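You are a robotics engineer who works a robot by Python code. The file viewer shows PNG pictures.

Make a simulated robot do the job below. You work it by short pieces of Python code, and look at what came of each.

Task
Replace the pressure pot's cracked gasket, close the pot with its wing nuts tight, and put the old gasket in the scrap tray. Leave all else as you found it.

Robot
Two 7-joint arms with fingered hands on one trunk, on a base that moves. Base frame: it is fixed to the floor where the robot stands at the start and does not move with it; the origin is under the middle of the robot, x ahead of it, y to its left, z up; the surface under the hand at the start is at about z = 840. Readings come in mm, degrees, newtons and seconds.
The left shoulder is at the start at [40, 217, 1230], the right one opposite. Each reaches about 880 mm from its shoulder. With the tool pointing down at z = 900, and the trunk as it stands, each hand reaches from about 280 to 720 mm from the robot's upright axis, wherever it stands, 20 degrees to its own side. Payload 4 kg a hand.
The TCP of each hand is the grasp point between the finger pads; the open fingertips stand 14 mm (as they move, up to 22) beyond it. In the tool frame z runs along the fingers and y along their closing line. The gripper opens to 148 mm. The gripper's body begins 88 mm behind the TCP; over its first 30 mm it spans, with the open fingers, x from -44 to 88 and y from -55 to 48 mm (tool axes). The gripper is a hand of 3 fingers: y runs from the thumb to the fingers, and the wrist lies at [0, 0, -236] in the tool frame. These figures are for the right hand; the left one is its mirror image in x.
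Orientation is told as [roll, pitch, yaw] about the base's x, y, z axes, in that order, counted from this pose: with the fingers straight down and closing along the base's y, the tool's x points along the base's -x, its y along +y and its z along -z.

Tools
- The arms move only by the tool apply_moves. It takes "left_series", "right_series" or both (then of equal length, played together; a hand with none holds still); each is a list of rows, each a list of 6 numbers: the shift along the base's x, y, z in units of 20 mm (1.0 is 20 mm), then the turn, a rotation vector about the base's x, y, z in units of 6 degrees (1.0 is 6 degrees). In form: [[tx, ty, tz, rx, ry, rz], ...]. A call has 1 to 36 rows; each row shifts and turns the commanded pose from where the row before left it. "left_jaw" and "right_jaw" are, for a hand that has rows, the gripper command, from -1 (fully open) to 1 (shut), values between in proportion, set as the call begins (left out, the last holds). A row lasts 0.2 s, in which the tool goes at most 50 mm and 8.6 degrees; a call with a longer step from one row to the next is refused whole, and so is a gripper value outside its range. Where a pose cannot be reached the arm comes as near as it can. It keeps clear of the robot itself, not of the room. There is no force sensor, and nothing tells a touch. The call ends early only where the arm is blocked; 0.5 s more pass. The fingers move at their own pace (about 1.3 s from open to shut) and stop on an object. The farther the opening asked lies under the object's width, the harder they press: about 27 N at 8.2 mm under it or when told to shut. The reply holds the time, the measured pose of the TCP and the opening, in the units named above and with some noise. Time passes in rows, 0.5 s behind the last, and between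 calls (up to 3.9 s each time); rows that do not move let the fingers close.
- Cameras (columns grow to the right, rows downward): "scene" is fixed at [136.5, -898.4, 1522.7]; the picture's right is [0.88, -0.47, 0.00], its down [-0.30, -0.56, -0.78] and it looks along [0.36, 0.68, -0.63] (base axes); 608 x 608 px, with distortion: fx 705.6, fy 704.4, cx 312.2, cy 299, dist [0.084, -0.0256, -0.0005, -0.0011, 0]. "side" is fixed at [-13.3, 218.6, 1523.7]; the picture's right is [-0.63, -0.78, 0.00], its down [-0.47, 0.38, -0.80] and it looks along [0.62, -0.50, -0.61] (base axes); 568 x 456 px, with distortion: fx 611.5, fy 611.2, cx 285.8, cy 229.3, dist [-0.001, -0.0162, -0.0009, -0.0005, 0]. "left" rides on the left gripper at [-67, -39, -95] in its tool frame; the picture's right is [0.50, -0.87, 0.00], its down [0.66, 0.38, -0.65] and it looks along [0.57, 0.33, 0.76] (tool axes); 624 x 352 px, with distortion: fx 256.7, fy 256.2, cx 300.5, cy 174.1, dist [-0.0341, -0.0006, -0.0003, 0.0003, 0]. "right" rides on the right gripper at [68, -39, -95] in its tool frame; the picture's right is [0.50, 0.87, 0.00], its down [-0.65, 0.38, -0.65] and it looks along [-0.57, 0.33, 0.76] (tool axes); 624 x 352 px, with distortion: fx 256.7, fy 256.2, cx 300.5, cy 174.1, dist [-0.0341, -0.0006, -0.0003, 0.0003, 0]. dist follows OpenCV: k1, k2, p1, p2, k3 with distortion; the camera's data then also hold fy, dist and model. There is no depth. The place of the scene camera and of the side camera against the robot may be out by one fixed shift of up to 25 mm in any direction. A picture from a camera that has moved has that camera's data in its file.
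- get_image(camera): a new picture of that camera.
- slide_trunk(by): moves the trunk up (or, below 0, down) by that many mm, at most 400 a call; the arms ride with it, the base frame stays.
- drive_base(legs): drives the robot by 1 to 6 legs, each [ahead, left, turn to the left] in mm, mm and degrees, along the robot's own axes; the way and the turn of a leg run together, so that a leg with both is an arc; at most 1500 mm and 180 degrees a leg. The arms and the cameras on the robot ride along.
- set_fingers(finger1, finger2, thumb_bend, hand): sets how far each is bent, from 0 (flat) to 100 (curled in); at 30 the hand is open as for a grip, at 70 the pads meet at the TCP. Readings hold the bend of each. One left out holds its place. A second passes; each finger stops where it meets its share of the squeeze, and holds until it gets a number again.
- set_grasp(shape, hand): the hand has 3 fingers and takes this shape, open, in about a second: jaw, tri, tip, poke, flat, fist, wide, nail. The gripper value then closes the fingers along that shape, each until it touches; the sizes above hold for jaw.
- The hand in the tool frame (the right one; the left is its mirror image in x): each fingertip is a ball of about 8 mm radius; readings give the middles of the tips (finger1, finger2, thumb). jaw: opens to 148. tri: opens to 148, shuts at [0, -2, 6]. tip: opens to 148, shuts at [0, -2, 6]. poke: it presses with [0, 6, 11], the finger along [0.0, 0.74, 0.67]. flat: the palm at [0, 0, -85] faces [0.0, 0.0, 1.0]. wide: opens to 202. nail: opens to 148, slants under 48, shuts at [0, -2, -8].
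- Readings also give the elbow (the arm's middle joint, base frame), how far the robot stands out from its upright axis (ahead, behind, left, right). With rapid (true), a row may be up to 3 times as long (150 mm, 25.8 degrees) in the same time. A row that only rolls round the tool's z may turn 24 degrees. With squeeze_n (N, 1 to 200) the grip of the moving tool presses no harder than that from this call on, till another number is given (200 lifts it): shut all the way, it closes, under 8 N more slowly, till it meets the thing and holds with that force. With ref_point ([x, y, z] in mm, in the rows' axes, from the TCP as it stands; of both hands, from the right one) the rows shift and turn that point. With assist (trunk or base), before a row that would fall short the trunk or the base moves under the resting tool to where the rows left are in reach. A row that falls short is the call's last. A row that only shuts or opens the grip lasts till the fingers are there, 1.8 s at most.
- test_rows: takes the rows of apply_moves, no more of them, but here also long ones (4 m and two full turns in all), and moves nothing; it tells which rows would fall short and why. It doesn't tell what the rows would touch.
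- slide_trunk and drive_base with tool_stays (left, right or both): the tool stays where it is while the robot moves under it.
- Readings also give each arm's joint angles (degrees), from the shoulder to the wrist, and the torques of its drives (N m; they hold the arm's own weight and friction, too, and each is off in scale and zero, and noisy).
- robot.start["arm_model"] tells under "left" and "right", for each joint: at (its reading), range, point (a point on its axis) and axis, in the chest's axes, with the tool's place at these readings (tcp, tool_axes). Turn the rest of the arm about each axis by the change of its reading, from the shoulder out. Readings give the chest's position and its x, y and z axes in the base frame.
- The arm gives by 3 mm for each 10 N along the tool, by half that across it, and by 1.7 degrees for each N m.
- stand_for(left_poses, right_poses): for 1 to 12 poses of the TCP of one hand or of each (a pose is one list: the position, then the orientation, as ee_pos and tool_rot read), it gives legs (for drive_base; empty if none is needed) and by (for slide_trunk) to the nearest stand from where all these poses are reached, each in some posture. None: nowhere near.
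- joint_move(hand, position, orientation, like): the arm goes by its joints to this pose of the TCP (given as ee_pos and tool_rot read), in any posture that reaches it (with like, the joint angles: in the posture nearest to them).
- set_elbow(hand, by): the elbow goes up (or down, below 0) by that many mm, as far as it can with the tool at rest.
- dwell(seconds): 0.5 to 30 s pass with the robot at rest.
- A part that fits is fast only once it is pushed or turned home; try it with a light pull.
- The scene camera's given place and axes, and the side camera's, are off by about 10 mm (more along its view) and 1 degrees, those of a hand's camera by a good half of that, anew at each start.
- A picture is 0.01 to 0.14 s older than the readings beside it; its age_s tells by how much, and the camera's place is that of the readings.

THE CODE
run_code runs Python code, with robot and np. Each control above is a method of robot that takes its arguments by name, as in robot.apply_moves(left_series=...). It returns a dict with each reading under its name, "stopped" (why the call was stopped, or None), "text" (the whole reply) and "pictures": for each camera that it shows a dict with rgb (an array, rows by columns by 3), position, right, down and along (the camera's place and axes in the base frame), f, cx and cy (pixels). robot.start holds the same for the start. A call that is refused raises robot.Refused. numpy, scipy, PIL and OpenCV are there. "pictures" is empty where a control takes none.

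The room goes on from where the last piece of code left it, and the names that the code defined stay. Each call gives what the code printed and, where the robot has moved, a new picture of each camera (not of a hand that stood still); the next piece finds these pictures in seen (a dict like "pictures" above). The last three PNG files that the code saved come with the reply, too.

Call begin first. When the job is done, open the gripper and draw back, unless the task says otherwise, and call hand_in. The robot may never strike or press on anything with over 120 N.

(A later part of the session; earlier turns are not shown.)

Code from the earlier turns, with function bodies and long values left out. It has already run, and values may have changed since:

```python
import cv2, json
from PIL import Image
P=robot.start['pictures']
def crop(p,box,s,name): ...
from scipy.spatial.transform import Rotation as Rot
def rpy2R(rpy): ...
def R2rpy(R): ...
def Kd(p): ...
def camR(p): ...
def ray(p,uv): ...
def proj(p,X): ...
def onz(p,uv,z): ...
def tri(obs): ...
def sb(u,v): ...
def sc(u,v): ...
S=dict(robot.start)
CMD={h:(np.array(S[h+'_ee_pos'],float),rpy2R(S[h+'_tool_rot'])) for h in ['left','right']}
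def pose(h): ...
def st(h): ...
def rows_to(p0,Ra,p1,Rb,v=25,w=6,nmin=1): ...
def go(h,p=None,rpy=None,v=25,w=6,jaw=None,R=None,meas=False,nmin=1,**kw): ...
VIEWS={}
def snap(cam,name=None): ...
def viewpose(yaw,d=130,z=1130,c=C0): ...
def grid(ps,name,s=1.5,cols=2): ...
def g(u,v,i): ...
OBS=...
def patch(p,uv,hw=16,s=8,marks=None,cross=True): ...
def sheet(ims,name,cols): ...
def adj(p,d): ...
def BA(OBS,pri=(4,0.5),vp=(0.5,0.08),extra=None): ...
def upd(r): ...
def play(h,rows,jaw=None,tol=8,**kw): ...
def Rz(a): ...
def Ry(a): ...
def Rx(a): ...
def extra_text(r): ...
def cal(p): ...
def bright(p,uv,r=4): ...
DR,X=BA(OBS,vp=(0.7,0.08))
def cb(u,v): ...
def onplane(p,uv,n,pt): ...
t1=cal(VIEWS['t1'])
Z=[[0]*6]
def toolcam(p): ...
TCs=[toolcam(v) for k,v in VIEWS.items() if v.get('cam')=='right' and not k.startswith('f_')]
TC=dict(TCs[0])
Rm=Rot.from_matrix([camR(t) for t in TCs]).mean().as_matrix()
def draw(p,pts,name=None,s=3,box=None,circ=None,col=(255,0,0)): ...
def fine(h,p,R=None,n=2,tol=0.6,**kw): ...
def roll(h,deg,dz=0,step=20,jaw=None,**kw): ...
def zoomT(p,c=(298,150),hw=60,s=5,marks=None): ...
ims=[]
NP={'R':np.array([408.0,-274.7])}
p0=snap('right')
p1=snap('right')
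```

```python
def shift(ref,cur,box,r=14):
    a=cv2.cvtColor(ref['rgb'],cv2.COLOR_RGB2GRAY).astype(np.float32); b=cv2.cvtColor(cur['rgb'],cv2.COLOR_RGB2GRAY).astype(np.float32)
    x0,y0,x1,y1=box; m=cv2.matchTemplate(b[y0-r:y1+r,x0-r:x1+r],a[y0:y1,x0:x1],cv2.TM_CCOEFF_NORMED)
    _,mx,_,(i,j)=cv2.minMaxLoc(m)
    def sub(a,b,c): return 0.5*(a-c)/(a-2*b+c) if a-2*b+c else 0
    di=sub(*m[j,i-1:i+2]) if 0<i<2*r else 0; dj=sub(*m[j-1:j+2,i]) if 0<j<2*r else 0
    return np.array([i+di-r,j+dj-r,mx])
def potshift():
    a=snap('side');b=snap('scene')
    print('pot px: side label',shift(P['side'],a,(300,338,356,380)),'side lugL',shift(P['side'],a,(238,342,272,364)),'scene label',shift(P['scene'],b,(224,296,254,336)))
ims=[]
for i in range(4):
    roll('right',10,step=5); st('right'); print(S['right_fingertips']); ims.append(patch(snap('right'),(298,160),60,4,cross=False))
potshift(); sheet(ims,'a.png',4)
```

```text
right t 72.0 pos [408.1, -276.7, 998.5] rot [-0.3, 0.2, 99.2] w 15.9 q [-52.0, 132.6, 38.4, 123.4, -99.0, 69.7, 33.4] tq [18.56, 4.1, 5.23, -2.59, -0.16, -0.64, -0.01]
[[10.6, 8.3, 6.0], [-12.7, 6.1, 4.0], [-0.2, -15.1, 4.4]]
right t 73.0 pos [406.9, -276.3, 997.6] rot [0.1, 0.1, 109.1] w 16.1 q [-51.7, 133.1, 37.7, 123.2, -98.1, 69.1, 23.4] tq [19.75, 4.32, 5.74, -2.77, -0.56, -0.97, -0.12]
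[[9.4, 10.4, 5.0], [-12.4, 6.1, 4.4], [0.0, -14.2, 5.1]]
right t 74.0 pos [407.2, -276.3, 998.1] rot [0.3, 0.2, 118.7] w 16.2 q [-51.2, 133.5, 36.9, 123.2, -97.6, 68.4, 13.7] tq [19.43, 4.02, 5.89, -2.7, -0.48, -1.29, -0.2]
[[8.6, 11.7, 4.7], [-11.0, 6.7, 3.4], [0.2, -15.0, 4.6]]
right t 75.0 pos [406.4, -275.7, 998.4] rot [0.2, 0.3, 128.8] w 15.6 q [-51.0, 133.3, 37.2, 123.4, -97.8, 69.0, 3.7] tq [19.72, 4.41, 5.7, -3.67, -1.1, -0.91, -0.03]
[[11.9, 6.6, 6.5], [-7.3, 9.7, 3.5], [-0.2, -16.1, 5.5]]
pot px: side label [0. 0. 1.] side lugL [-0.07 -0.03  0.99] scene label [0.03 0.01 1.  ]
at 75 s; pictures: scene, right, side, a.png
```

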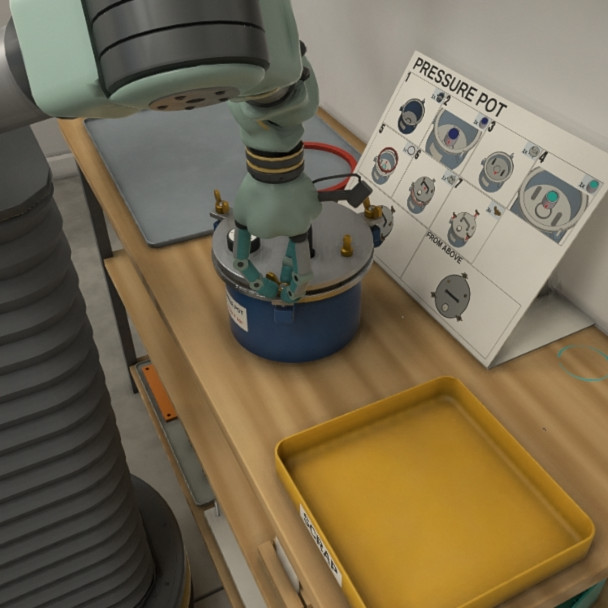

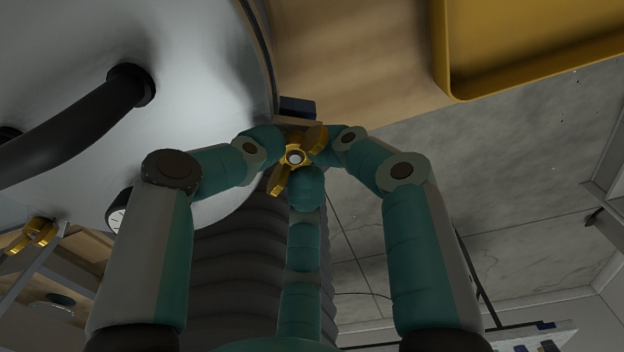

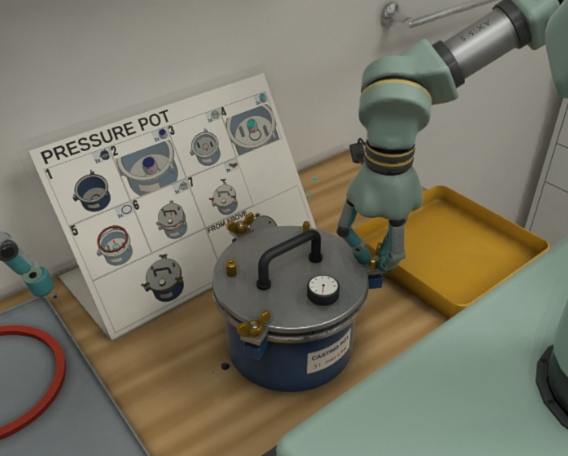

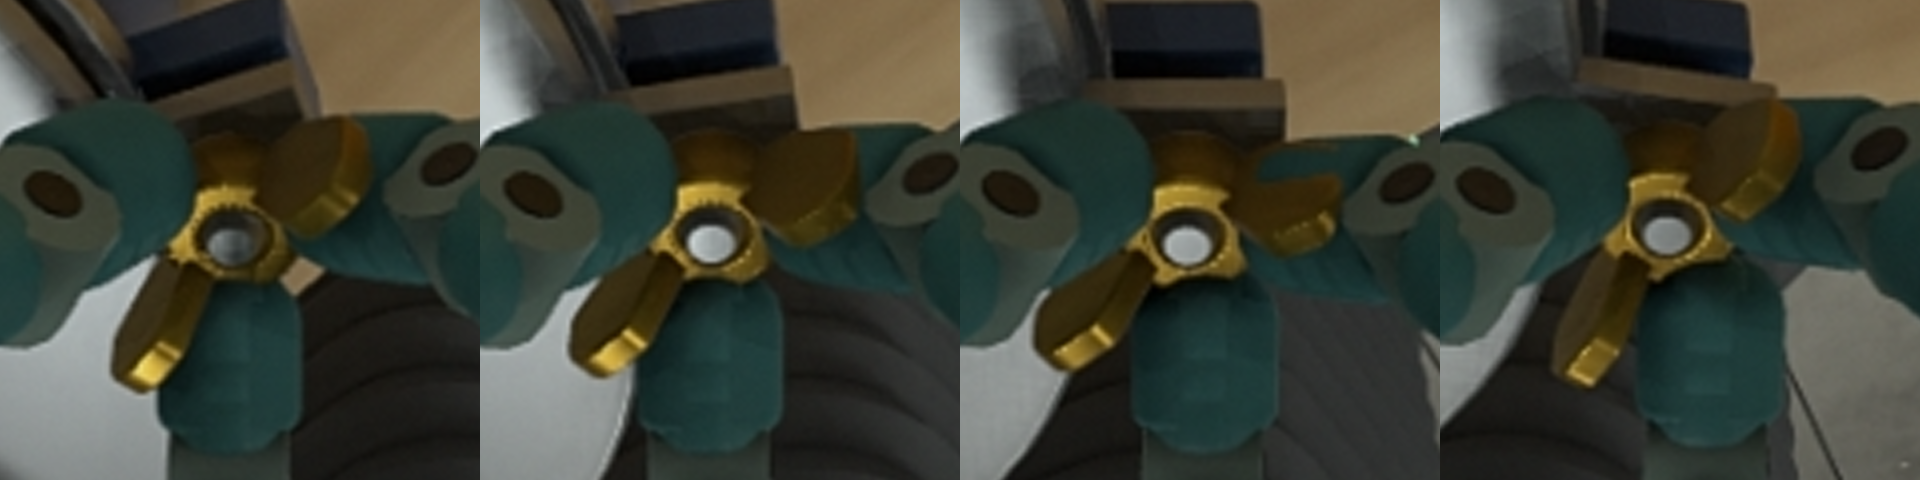

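```python
roll('right',140,dz=0.5,step=14); st('right'); print(S['right_fingertips'])
p0=snap('right')
play('right',Z,jaw=0.4); play('right',Z); st('right'); p1=snap('right')
play('right',[[0,0,26/2/20,0,0,0]]*2); roll('right',-180); st('right'); p2=snap('right')
sheet([patch(p0,(298,160),45,7,cross=False),patch(p1,(298,160),45,7,cross=False),patch(p2,(298,130),45,7,cross=False)],'a.png',3); potshift()
```

```text
right t 77.6 pos [409.7, -276.0, 999.2] rot [0.2, 0.2, -90.7] w 15.1 q [-48.7, 135.4, 33.1, 123.0, -94.6, 64.3, -136.8] tq [17.0, 4.17, 4.52, 0.01, 1.48, 0.39, 0.02]
[[9.3, 7.5, 5.2], [-9.8, 6.7, 3.7], [-0.1, -15.8, 5.8]]
right t 79.4 pos [408.7, -275.3, 998.8] rot [0.2, 0.2, -90.8] w 44.3 q [-48.6, 135.3, 33.2, 123.1, -94.3, 64.4, -136.9] tq [16.67, 3.81, 4.16, -1.87, 0.08, 0.0, 0.06]
right t 83.4 pos [407.3, -276.6, 1025.3] rot [0.0, 0.2, 89.1] w 44.3 q [-45.6, 134.6, 34.9, 122.8, -92.3, 69.0, 40.0] tq [16.65, 3.75, 4.09, -2.59, -0.07, -0.03, 0.03]
pot px: side label [0.   0.01 1.  ] side lugL [-0.05 -0.03  0.99] scene label [ 0.02 -0.    1.  ]
at 83 s; pictures: scene, right, side, a.png
```

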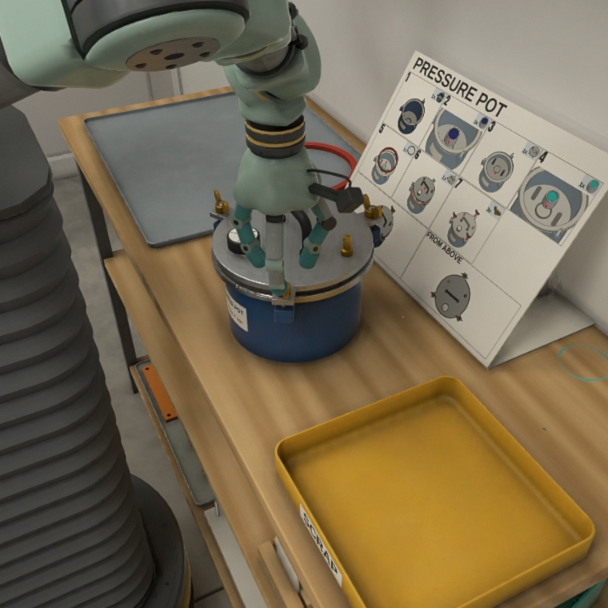

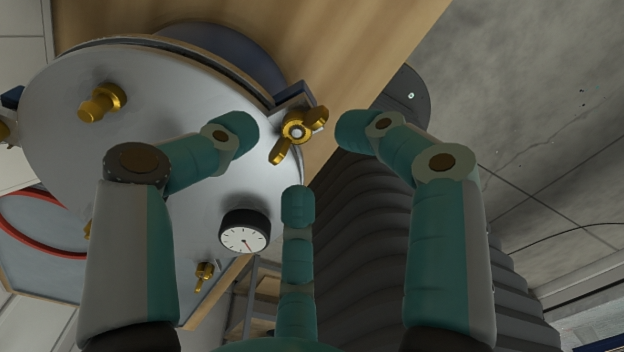

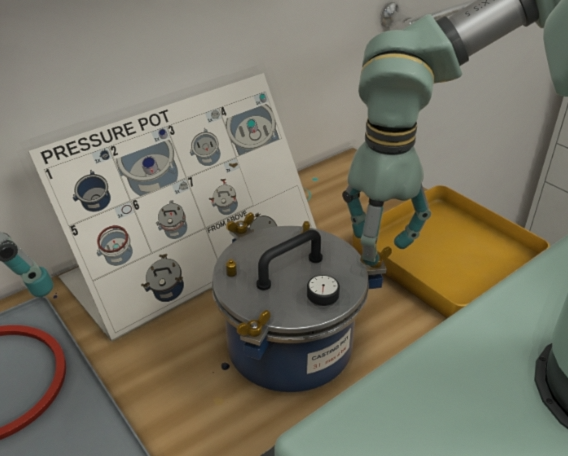

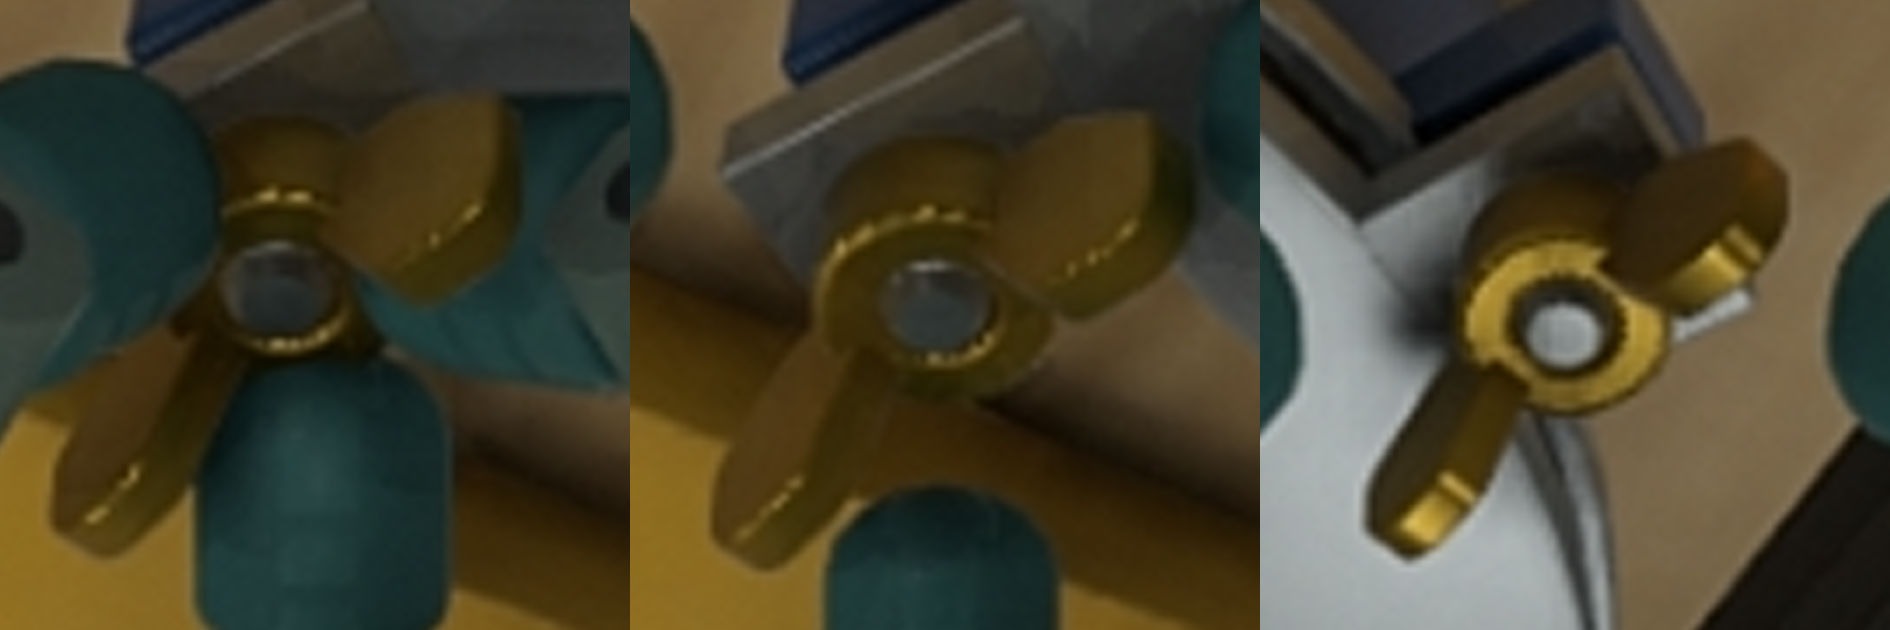

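```python
from scipy.optimize import minimize
WING=np.array([(7,1.5),(13,3),(20,8),(23.5,13),(24,17),(21.5,20.5),(17,21),(11,17),(7,11)],float); WT=2.4; HR=8.5; HH=11
def nutparts(x,y,z,a):
    c,s=np.cos(np.radians(a)),np.sin(np.radians(a)); th=np.linspace(0,2*np.pi,24,endpoint=False)
    parts=[np.array([(x+HR*np.cos(t),y+HR*np.sin(t),z+h) for t in th for h in(0,HH)])]
    for sg in(1,-1):
        parts.append(np.array([(x+sg*r*c-e*s,y+sg*r*s+e*c,z+h) for r,h in WING for e in(-WT,WT)]))
    return parts
def nutmask(cam,prm,c,hw,s):
    m=np.zeros((2*hw*s,2*hw*s),np.uint8)
    for pt in nutparts(*prm):
        uv=(proj(cam,pt)-c+hw)*s
        cv2.fillConvexPoly(m,cv2.convexHull(np.round(uv*16).astype(np.int32)),255,cv2.LINE_AA,4)
    return m/255.
def wcam(p):
    # camera in base frame from the tool reading and the averaged mounting
    T=TC if p['cam']=='right' else TCL
    t,R=p['tool']; o=dict(p); o['position']=t+R@T['position']; o['right'],o['down'],o['along']=camR(T)@R.T; return o
def brass(im):
    f=im.astype(float)+2; r,g_,b=f[...,0],f[...,1],f[...,2]
    return np.clip((0.40-b/r)/0.08,-1,1)*(r>g_*1.02)-(r<=g_*1.02)
def fitnut(p,prm0,free=(0,1,3),arange=None,hw=50,s=3,show=True):
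    cam=wcam(p); prm0=np.array(prm0,float); c=np.round(proj(cam,[prm0[:3]+[0,0,10]])[0])
    im=patch(p,c,hw,s,cross=False); B=brass(im)
    def cost(v):
        q=prm0.copy(); q[list(free)]=v; return -(nutmask(cam,q,c,hw,s)*B).sum()/s/s
    if arange is not None:
        cs=[-(nutmask(cam,[*prm0[:3],a],c,hw,s)*B).sum() for a in arange]; prm0[3]=arange[int(np.argmin(cs))]
    v0=prm0[list(free)]; stp=np.array([1.5,1.5,1.5,5])[list(free)]
    o=minimize(cost,v0,method='Nelder-Mead',options=dict(initial_simplex=np.vstack([v0,v0+np.diag(stp)]),xatol=.05,fatol=.3))
    q=prm0.copy(); q[list(free)]=o.x
    m=nutmask(cam,q,c,hw,s); sc_=-o.fun/(m.sum()/s/s)
    cs,_=cv2.findContours((m>.5).astype(np.uint8),cv2.RETR_EXTERNAL,cv2.CHAIN_APPROX_NONE); cv2.drawContours(im,cs,-1,(255,0,255),1)
    return q,sc_,im
ims=[]
for p in [VIEWS['ax0'],VIEWS['ax1'],VIEWS['ax2'],p1,p2]:
    q,sc_,im=fitnut(p,[*NP['R'],983,90],arange=np.arange(0,180,6),s=4); print(q,sc_); ims.append(im)
ims.append(np.repeat(((brass(patch(p2,(298,128),50,4,cross=False))+1)*127).astype(np.uint8)[...,None],3,2))
sheet(ims,'a.png',3)
```

```text
[ 407.05 -273.57  983.     90.61] 0.30159565230971935
[ 406.24 -276.63  983.     88.18] 0.6166862887081189
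[ 409.5  -277.38  983.     89.82] 0.44281530648564277
[ 408.88 -278.81  983.     75.64] 0.7171188133454771
[ 407.33 -275.39  983.     75.8 ] 0.4660350297071748
at 83 s; pictures: a.png
```

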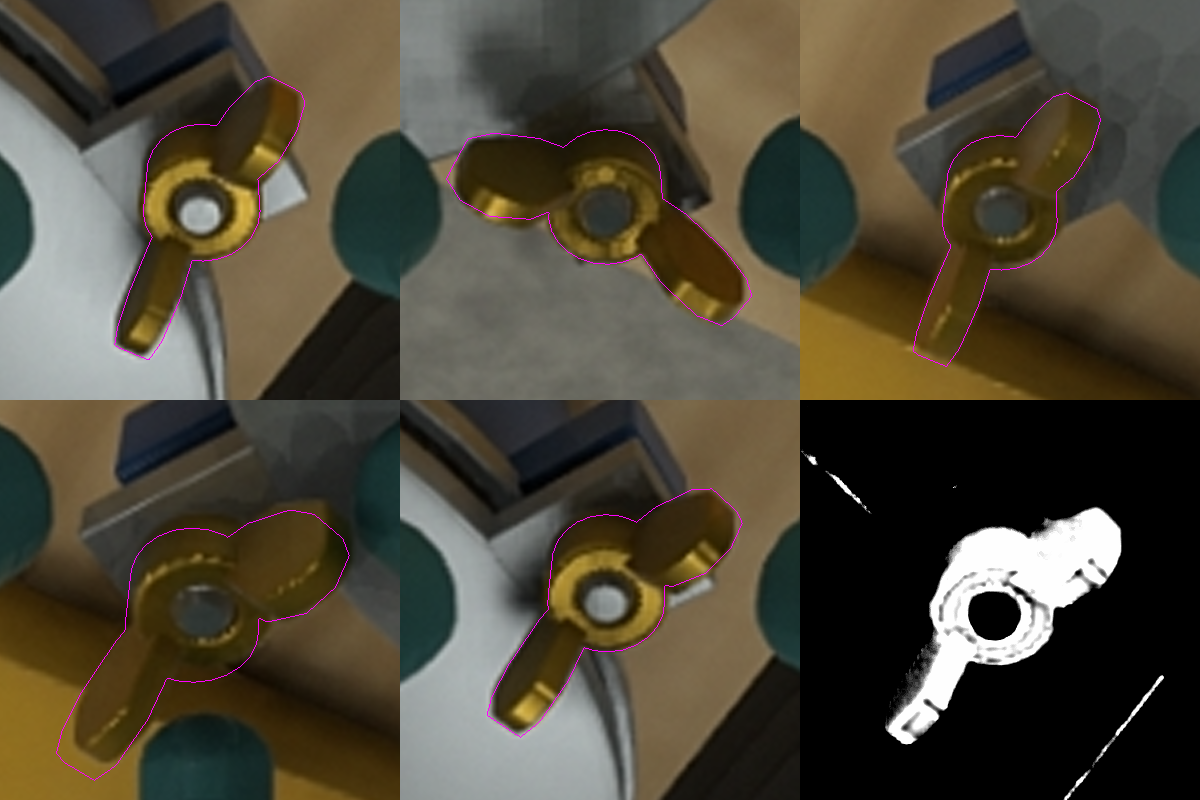

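```python
def yawof(h):
    return R2rpy(CMD[h][1])[2]
YAW={'right':None}
def curyaw(h='right'):
    # unwrapped yaw, from joint 7 for the right hand
    y=yawof(h); q7=S[h+'_joint angles'][6]; est=130-q7
    return y+360*np.round((est-y)/360)
def setz(h,z,v=13,jaw=None,**kw):
    dz=z-(CMD[h][0][2]+OFF[h][2]); n=max(1,int(np.ceil(abs(dz)/v))); return play(h,[[0,0,dz/n/20,0,0,0]]*n,jaw,**kw)
OFF={'right':np.array([408.4,-275.4,1025.7])-CMD['right'][0]}
print(OFF,curyaw())
HIST={'R':[],'L':[],'F':[]}; TURN={'R':166.}; ANG={'R':76.}; ZN={'R':983.6}
def look_nut(n,h='right',guess=None):
    p=snap(h); ar=np.arange(0,180,6) if guess is None else guess+np.arange(-60,61,6)
    q,sc_,im=fitnut(p,[*NP[n],ZN[n],0],free=(0,1,3),arange=ar,hw=45,s=4)
    q2,sc2,_=fitnut(p,[*NP[n],ZN[n],q[3]],free=(2,3),hw=45,s=3)
    return q,q2,sc_,im,p
def stroke_off(n,end=285,pitch=1.5,sq=15,h='right',lift=0):
    a=(ANG[n]+60)%180-60
    if a<-30: a+=180
    d=a-curyaw(h)
    if abs(d)>1: roll(h,d)
    setz(h,ZN[n]+16.5)
    play(h,Z,jaw=1,squeeze_n=sq); w=S[h+'_grip_width']
    dz=pitch*(end-a-14)/360
    roll(h,end-a,dz=dz,step=18); tq=S[h+'_joint torques']; w2=S[h+'_grip_width']
    pe=snap(h)
    play(h,Z,jaw=0.4)
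    setz(h,ZN[n]+dz+43); roll(h,-194,step=24)
    ZN[n]+=dz
    q,q2,sc_,im,p=look_nut(n,h,guess=end-14-180)
    TURN[n]+=q[3]+180-a; ANG[n]=q[3]
    HIST[n].append((TURN[n],q2[2])); print(n,'turn %.0f'%TURN[n],'w',w,w2,'tq',tq[4:],'fit',q,'z %.1f'%q2[2],'ZN %.1f'%ZN[n],'sc %.2f'%sc_,S[h+'_ee_pos'],S[h+'_joint angles'][1])
    return im,pe
ims=[]
for i in range(4):
    im,pe=stroke_off('R'); ims+= [patch(pe,(298,160),45,4,cross=False),im]
sheet(ims,'a.png',4); potshift()
```

```text
{'right': array([-1.27,  0.32, -0.5 ])} 89.29947595430258
R turn 372 w 13.8 13.5 tq [0.88, -0.17, -0.04] fit [ 406.92 -274.06  984.41  102.49] z 986.5 ZN 984.4 sc 0.40 [408.2, -275.1, 1029.9] 136.0
R turn 550 w 13.6 14.0 tq [1.05, -0.61, 0.05] fit [ 409.42 -274.97  985.11  100.17] z 982.2 ZN 985.1 sc 0.36 [409.9, -274.7, 1029.1] 136.6
R turn 720 w 16.5 15.2 tq [0.98, 0.41, 0.0] fit [ 406.53 -274.88  985.83   90.08] z 988.0 ZN 985.8 sc 0.35 [407.3, -275.2, 1029.5] 136.3
R turn 898 w 15.2 13.1 tq [1.51, 0.48, -0.02] fit [ 407.48 -274.78  986.58   88.16] z 986.9 ZN 986.6 sc 0.37 [407.4, -275.7, 1031.7] 136.3
pot px: side label [-0.01  0.02  0.99] side lugL [-0.09 -0.01  0.99] scene label [0.01 0.   1.  ]
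at 129 s; pictures: scene, right, side, a.png
```

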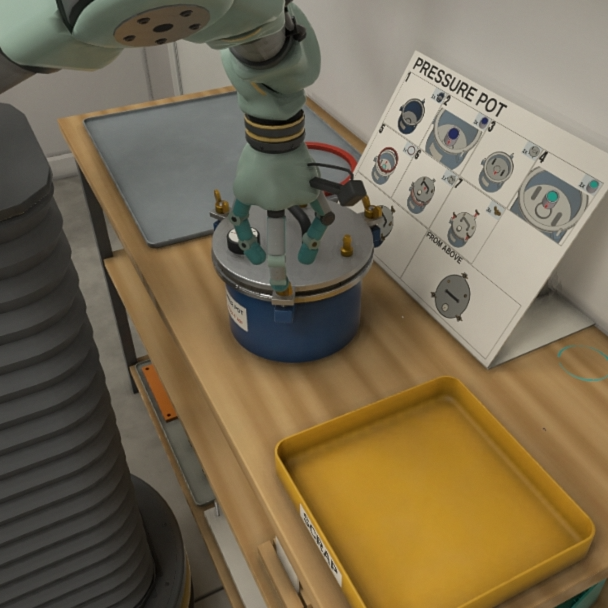

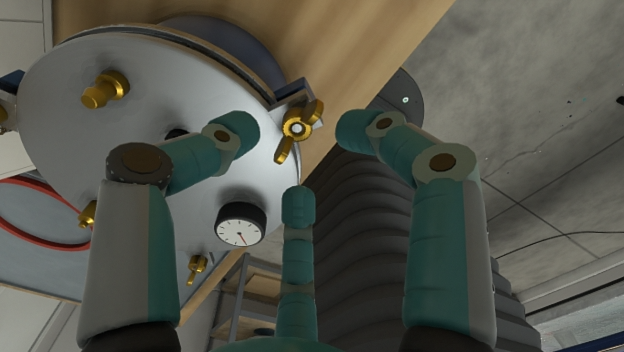

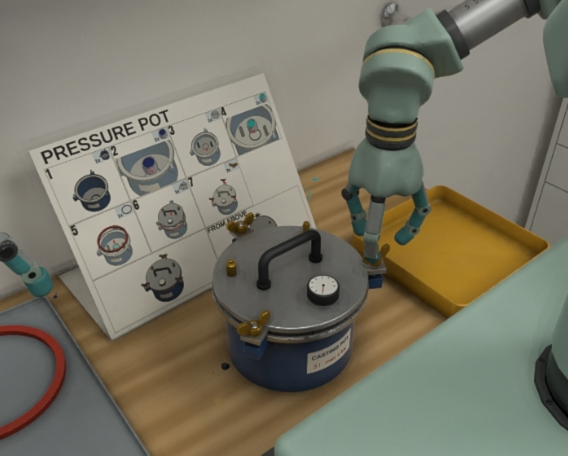

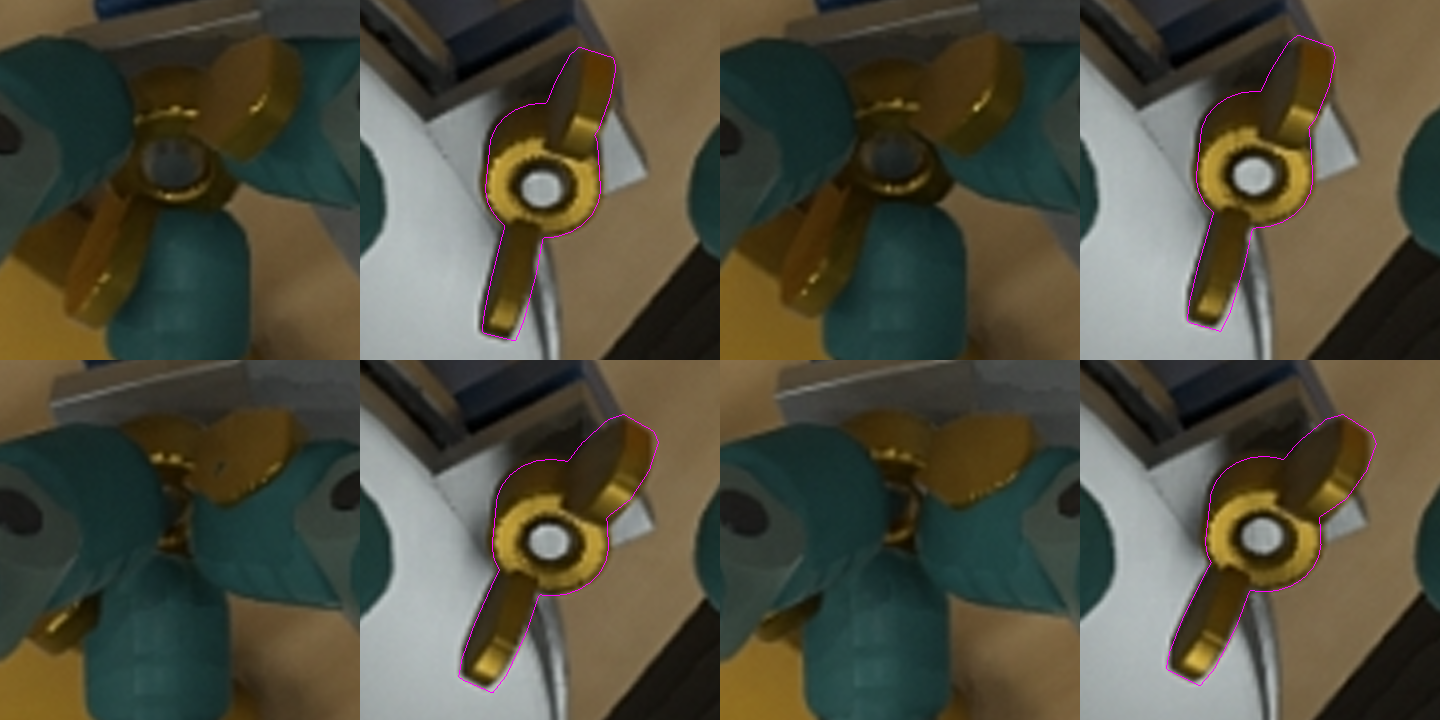

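```python
AM=robot.start['arm_model']
def fk(h,q=None):
    m=AM[h]; q=np.array(S[h+'_joint angles'] if q is None else q,float); dq=q-np.array(m['at'])
    Rr=np.eye(3); tt=np.zeros(3); pts=[];axs=[]
    for i in range(7):
        p=Rr@np.array(m['point'][i])+tt; a=Rr@np.array(m['axis'][i]); a/=np.linalg.norm(a); pts.append(p);axs.append(a)
        Ri=Rot.from_rotvec(a*dq[i],degrees=True).as_matrix(); Rr=Ri@Rr; tt=Ri@(tt-p)+p
    tcp=Rr@np.array(m['tcp'])+tt
    Cx=np.array(S['chest axes']).T; c=np.array(S['chest position'])
    J=np.array([np.r_[Cx@np.cross(a,tcp-p)/1000,Cx@a] for p,a in zip(pts,axs)]).T
    return Cx@tcp+c,J
def tq(h,n=1):
    T=[np.array(S[h+'_joint torques'])]
    for i in range(n-1): upd(robot.dwell(seconds=0.5)); T.append(np.array(S[h+'_joint torques']))
    return np.mean(T,0)
SIG=np.array([.5,.35,.25,.3,.1,.1,.05])
def force(h,dt):
    J=fk(h)[1]; A=-J[[0,1,2,5]].T
    return np.linalg.lstsq(A/SIG[:,None],dt/SIG,rcond=None)[0]   # Fx,Fy,Fz,Mz on the hand
print(fk('right')[0],S['right_ee_pos'])
OFF['right'][2]=1.0; ZN['R']=983+1.25*TURN['R']/360; ZB={'R':983.,'L':983.,'F':983.}
def stroke_off(n,end=285,pitch=1.25,sq=18,h='right',pull=3):
    a=(ANG[n]+30)%180-30
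    d=a-curyaw(h)
    if abs(d)>1: roll(h,d)
    zg=max(ZB[n]+15.5,ZN[n]+13); setz(h,zg)
    play(h,Z,jaw=1,squeeze_n=sq); w=S[h+'_grip_width']
    dz=pitch*(end-a-10)/360
    roll(h,end-a,dz=max(0,ZN[n]+dz+13-zg),step=18); w2=S[h+'_grip_width']
    ZN[n]+=dz
    t0=tq(h,2); z0=S[h+'_ee_pos'][2]; pe=snap(h); Fz=None
    if pull:
        play(h,[[0,0,pull/20,0,0,0],[0]*6]); t1=tq(h,2); Fz=force(h,t1-t0)[2]; z1=S[h+'_ee_pos'][2]; pe2=snap(h)
        if Fz>-3.5:
            print(n,'maybe free: Fz',Fz,'dz',z1-z0,'turn',TURN[n]+end-a-10,'w',w,w2); return None,pe,pe2
        play(h,[[0,0,-pull/20,0,0,0]])
    else: pe2=pe
    play(h,Z,jaw=0.4)
    setz(h,ZN[n]+42); roll(h,-190,step=24)
    q,q2,sc_,im,p=look_nut(n,h,guess=end-10-180)
    TURN[n]+=q[3]+180-a; ANG[n]=q[3]; ZN[n]=ZB[n]+pitch*TURN[n]/360
    HIST[n].append((TURN[n],q2[2])); print(n,'turn %.0f'%TURN[n],'w',w,w2,'Fz',None if Fz is None else round(Fz,1),'fit',q,'z %.1f'%q2[2],'sc %.2f'%sc_,S[h+'_ee_pos'],S[h+'_joint angles'][1])
    return im,pe,pe2
def run_off(n,k,**kw):
    ims=[]
    for i in range(k):
        im,pe,pe2=stroke_off(n,**kw); ims+=[patch(pe,(298,160),45,3.5,cross=False),patch(pe2,(298,160),45,3.5,cross=False)]
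        if im is None: break
        ims.append(cv2.resize(im,ims[0].shape[:2]))
    sheet(ims[-12:] if len(ims)%3==0 else ims[-11:],'a.png',6); potshift()
run_off('R',2)
```

```text
[ 402.35 -274.64 1032.67] [407.4, -275.7, 1031.7]
R maybe free: Fz -1.1768954191736898 dz 3.0 turn 1085.0 w 13.3 13.1
pot px: side label [-0.02  0.01  0.99] side lugL [-0.08  0.03  0.99] scene label [ 0.01 -0.    1.  ]
at 138 s; pictures: scene, right, side, a.png
```

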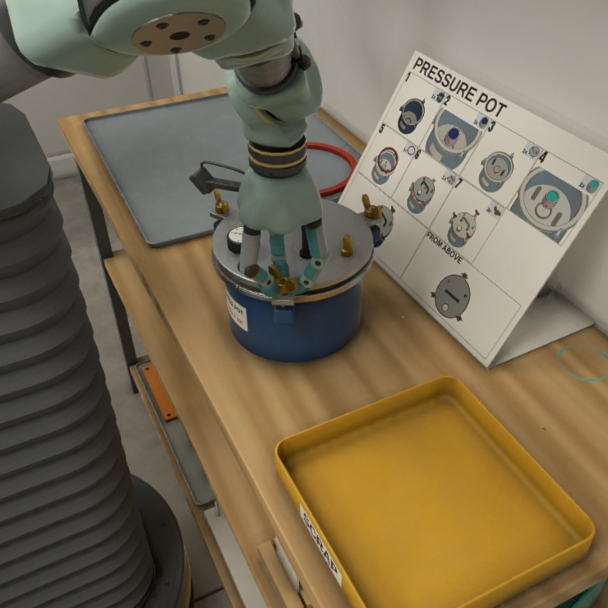

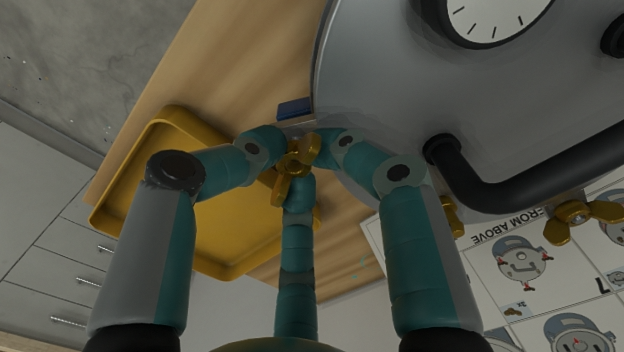

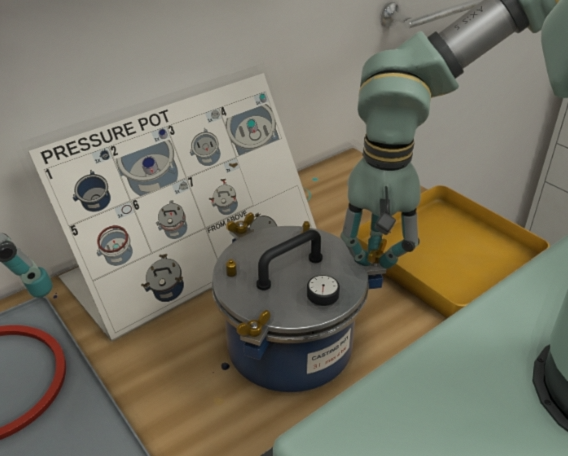

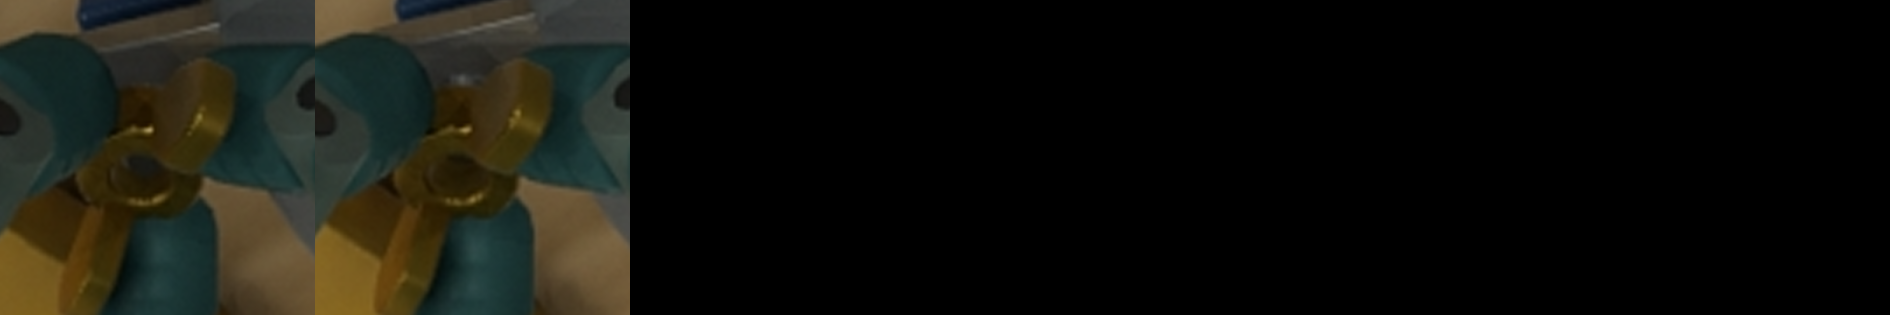

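```python
play('right',[[0,0,3/20,0,0,0]]*5); st('right'); pa=snap('right','heldR')
play('right',[[0,0,10/20,0,0,0]]*3); st('right'); pb=snap('right'); print(S['right_fingertips'])
sheet([patch(pa,(298,140),70,6,cross=False),patch(pb,(298,140),70,6,cross=False)],'a.png',2)
# mat and gasket from earlier views
for k,uvs in [('c-30',[g(765,20,0),g(617,345,0),g(905,349,0)]),('r1',[(517,93),(354,224),(445,268),(367,233),(420,199)])]:
    for uv in uvs: print(k,uv,onz(cal(VIEWS[k]),uv,842))
for uv in [(150,246),(84,120),(280,84),(250,169),(357,166),(302,143),(302,197)]: print('scene',uv,onz(P['scene'],uv,842))
```

```text
right t 139.1 pos [406.8, -276.1, 1018.1] rot [-0.1, 0.4, -75.4] w 13.2 q [-43.8, 137.4, 29.7, 122.7, -88.5, 62.8, -155.4] tq [17.39, 3.9, 3.88, -2.62, 0.21, 0.12, 0.0]
right t 140.2 pos [407.2, -275.4, 1047.6] rot [0.0, 0.4, -75.4] w 13.2 q [-41.3, 135.3, 33.6, 122.0, -87.7, 70.0, -159.3] tq [15.83, 4.67, 4.07, -3.1, 0.18, 0.05, 0.07]
[[10.0, 7.1, 6.4], [-13.0, 7.7, 4.3], [-0.7, -15.2, 6.2]]
c-30 (509.8333333333333, 13.166666666666666) [340.7   96.57 842.  ]
c-30 (411.1666666666667, 229.83333333333334) [807.27  93.76 842.  ]
c-30 (603.1666666666666, 232.5) [827.22 618.11 842.  ]
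r1 (517, 93) [343.34 101.29 842.  ]
r1 (354, 224) [729.39  76.46 842.  ]
r1 (445, 268) [765.33 435.5  842.  ]
r1 (367, 233) [742.19 125.79 842.  ]
r1 (420, 199) [591.09 147.65 842.  ]
scene (150, 246) [353.62  90.56 842.  ]
scene (84, 120) [378.09 616.53 842.  ]
scene (280, 84) [843.58 601.44 842.  ]
scene (250, 169) [609.09 254.32 842.  ]
scene (357, 166) [801.19 166.61 842.  ]
scene (302, 143) [750.08 304.86 842.  ]
scene (302, 197) [651.05 113.02 842.  ]
at 140 s; pictures: scene, right, side, a.png
```

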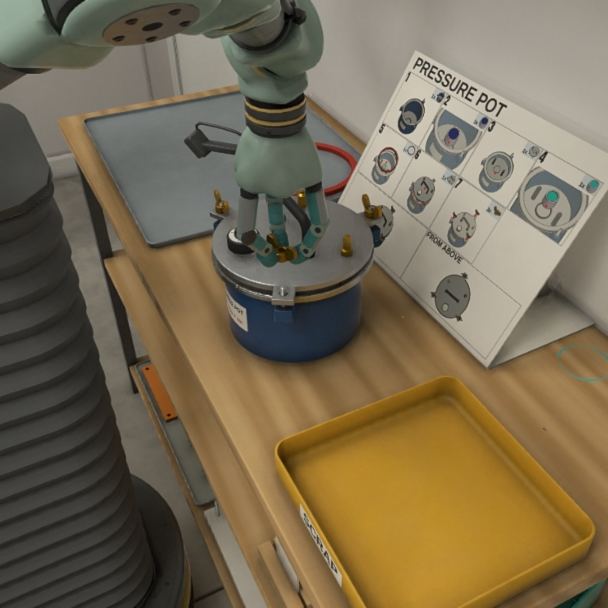

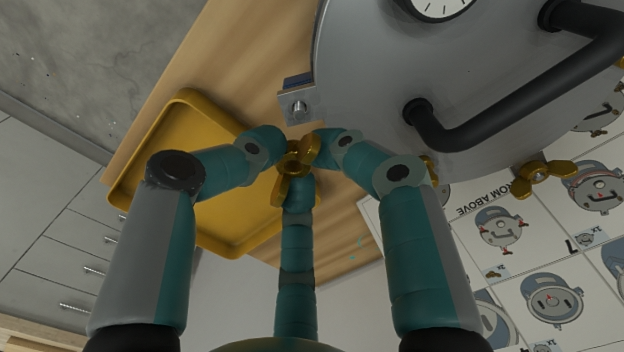

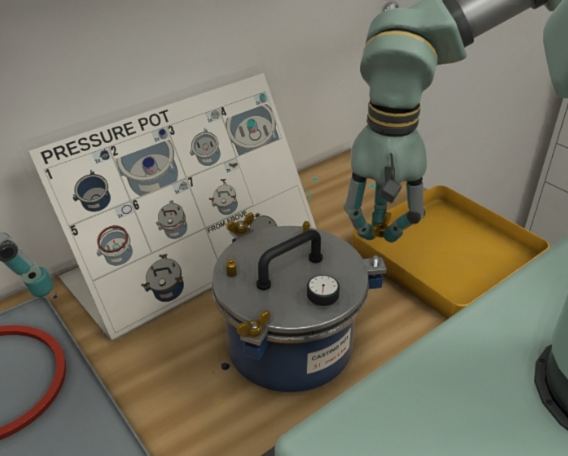

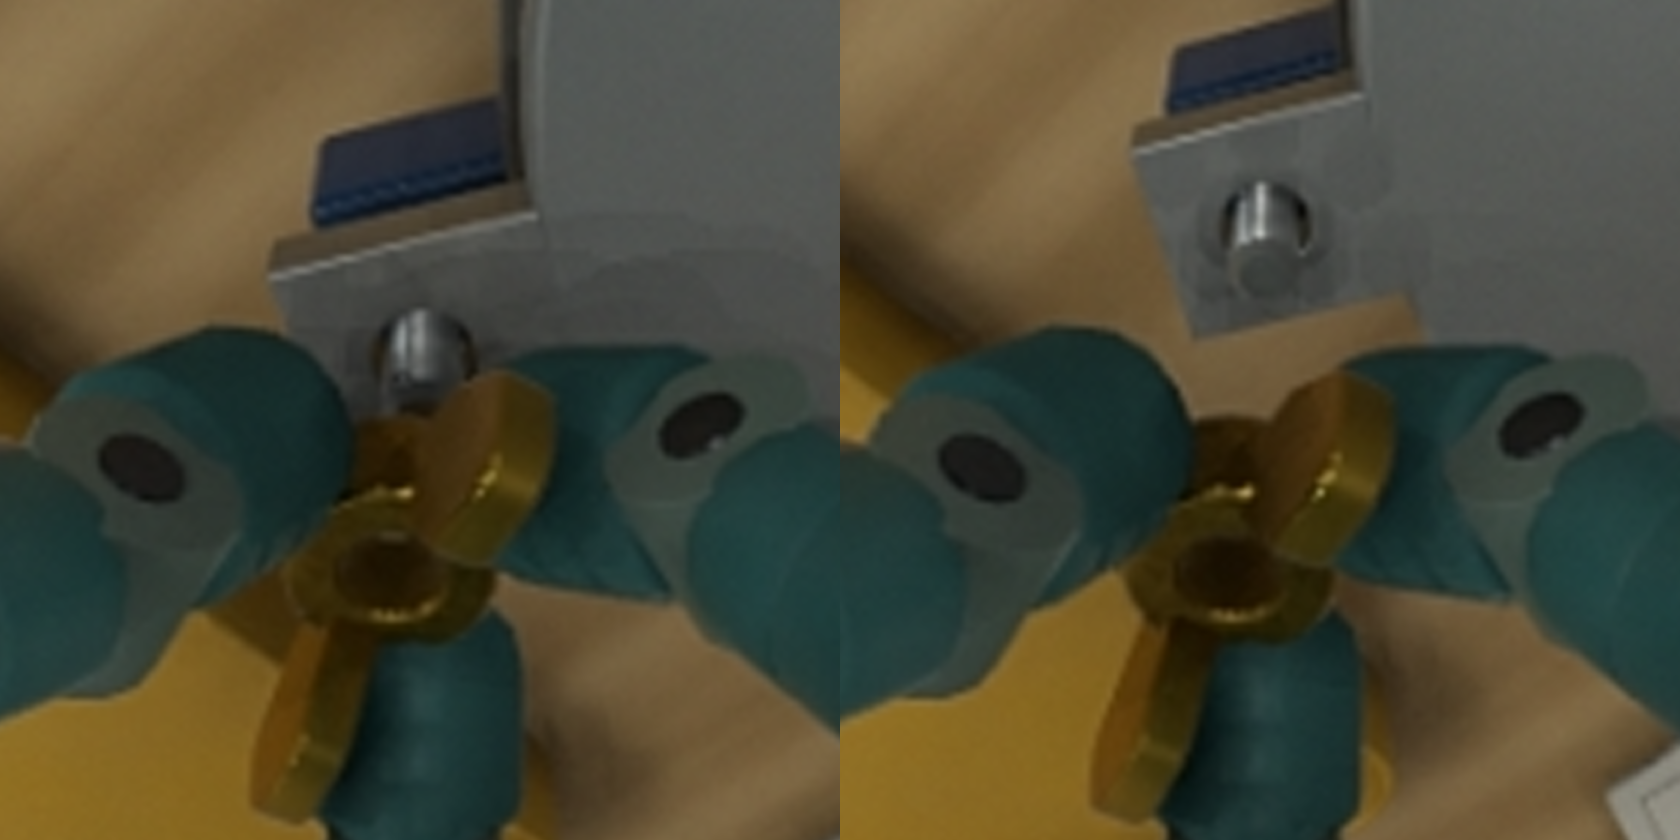

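```python
roll('right',-195,dz=50,step=15); st('right')
def test(h,wps):
    p,R=CMD[h]; rows=[]
    for q,yaw in wps:
        Rn=rpy2R([0,0,yaw]) if np.isscalar(yaw) else yaw; rows+=rows_to(p,R,q,Rn,v=150,w=40); p,R=np.array(q,float),Rn
    r=robot.test_rows(**{h+'_series':[[float(x) for x in a] for a in rows]}); return r['text']
for tgt in [(400,140),(480,140),(550,130),(400,50),(480,50),(560,50)]:
    for yaw in [90,150]:
        print(tgt,yaw,test('right',[((*tgt,1100),yaw),((*tgt,855),yaw)]))
for uv in [g(636,370,0),g(636,140,0),g(880,375,0),g(885,140,0)]: print('tray',onz(t1,uv,870))
print('edge',onz(t1,g(500,388,0),840),onz(t1,g(200,385,0),840))
```

```text
Traceback (most recent call last):
  File "code20", line 2, in <module>
    roll('right',-195,dz=50,step=15); st('right')
    ~~~~^^^^^^^^^^^^^^^^^^^^^^^^^^^^
  File "code12", line 11, in roll
    return play(h,[[0,0,dz/n/20,0,0,deg/n/6]]*n,jaw,**kw)
  File "code7", line 18, in play
    r=upd(robot.apply_moves(**a,**kw))
          ~~~~~~~~~~~~~~~~~^^^^^^^^^^
Refused: row 1 steps farther than a row can; nothing moved
at 140 s; pictures: scene, side
```

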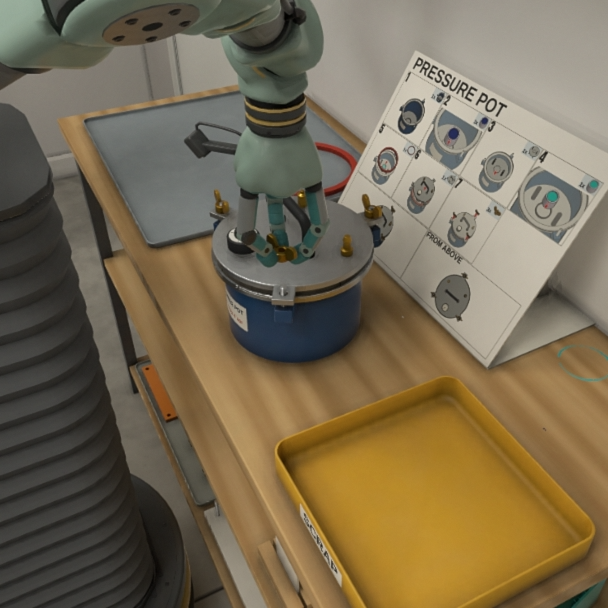

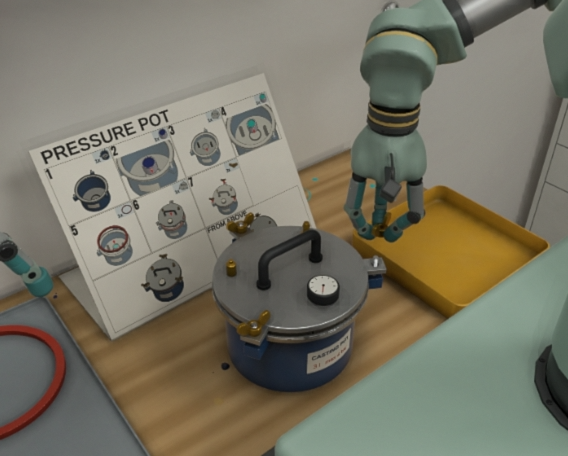

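```python
setz('right',1090,v=15); roll('right',-195,step=15); st('right')
go('left',[400,420,1180]); st('left')
def test(h,wps):
    p,R=CMD[h]; rows=[]
    for q,yaw in wps:
        Rn=rpy2R([0,0,yaw]) if np.isscalar(yaw) else yaw; rows+=rows_to(p,R,q,Rn,v=150,w=40); p,R=np.array(q,float),Rn
    r=robot.test_rows(**{h+'_series':[[float(x) for x in a] for a in rows]}); return r['text']
for tgt in [(400,140),(480,140),(550,130),(400,50),(480,50),(560,50)]:
    for yaw in [90]:
        print(tgt,yaw,test('right',[((*tgt,1090),yaw),((*tgt,855),yaw)]))
for uv in [g(636,370,0),g(636,140,0),g(880,375,0),g(885,140,0)]: print('tray',onz(t1,uv,870))
print('edge',onz(t1,g(500,388,0),840),onz(t1,g(200,385,0),840))
```

```text
right t 144.6 pos [407.2, -274.8, 1091.0] rot [-0.1, 0.1, 89.4] w 13.5 q [-35.3, 136.6, 33.6, 120.2, -82.7, 74.9, 30.4] tq [15.96, 4.15, 3.76, -2.9, 0.02, -0.08, 0.07]
left t 147.6 pos [400.6, 419.6, 1180.3] rot [0.0, 0.1, 0.1] w 148.0 q [134.1, 68.5, -111.1, 103.4, -120.2, 134.6, -105.3] tq [8.27, -8.75, 7.34, -2.3, -0.08, -0.17, -0.04]
(400, 140) 90 right hand would fall short: row 2, 3, 4, 5 (row 2: joint 1, 2 at its end (1 is at the shoulder); short by 124.0 mm and 0.0 degrees; another posture of the arm reaches the last pose; with assist the robot looks for a place from which the rows are in reach)
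right fingertips at the last pose, as now bent (base frame): [[392.0, 131.0, 851.0], [391.0, 154.0, 852.0], [413.0, 141.0, 851.0]]
(480, 140) 90 right hand would fall short: row 2, 3, 4, 5 (row 2: joint 1, 2 at its end (1 is at the shoulder); short by 134.0 mm and 0.0 degrees; another posture of the arm reaches the last pose; with assist the robot looks for a place from which the rows are in reach)
right fingertips at the last pose, as now bent (base frame): [[472.0, 131.0, 851.0], [471.0, 154.0, 852.0], [493.0, 141.0, 851.0]]
(550, 130) 90 right hand would fall short: row 2, 3, 4, 5 (row 2: joint 1, 2 at its end (1 is at the shoulder); short by 142.0 mm and 0.0 degrees; another posture of the arm reaches the last pose; with assist the robot looks for a place from which the rows are in reach)
right fingertips at the last pose, as now bent (base frame): [[542.0, 120.0, 851.0], [541.0, 143.0, 852.0], [563.0, 130.0, 851.0]]
(400, 50) 90 right hand would fall short: row 2, 3, 4, 5 (row 2: joint 1, 2 at its end (1 is at the shoulder); short by 61.0 mm and 0.0 degrees; another posture of the arm reaches the last pose; with assist the robot looks for a place from which the rows are in reach)
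right fingertips at the last pose, as now bent (base frame): [[392.0, 41.0, 851.0], [391.0, 64.0, 852.0], [413.0, 51.0, 851.0]]
(480, 50) 90 right hand would fall short: row 2, 3, 4, 5 (row 2: joint 1, 2 at its end (1 is at the shoulder); short by 74.0 mm and 0.0 degrees; another posture of the arm reaches the last pose; with assist the robot looks for a place from which the rows are in reach)
right fingertips at the last pose, as now bent (base frame): [[472.0, 41.0, 851.0], [471.0, 64.0, 852.0], [493.0, 51.0, 851.0]]
(560, 50) 90 right hand would fall short: row 2, 3, 4, 5 (row 2: joint 1, 2 at its end (1 is at the shoulder); short by 96.0 mm and 0.0 degrees; another posture of the arm reaches the last pose; with assist the robot looks for a place from which the rows are in reach)
right fingertips at the last pose, as now bent (base frame): [[552.0, 41.0, 851.0], [551.0, 64.0, 852.0], [573.0, 51.0, 851.0]]
tray [ 338.07 -387.4   870.  ]
tray [ 569.9  -382.51  870.  ]
tray [ 327.45 -653.19  870.  ]
tray [ 573.41 -644.95  870.  ]
edge [ 308.57 -252.06  840.  ] [310.    83.78 840.  ]
at 148 s; pictures: scene, right, left, side
```

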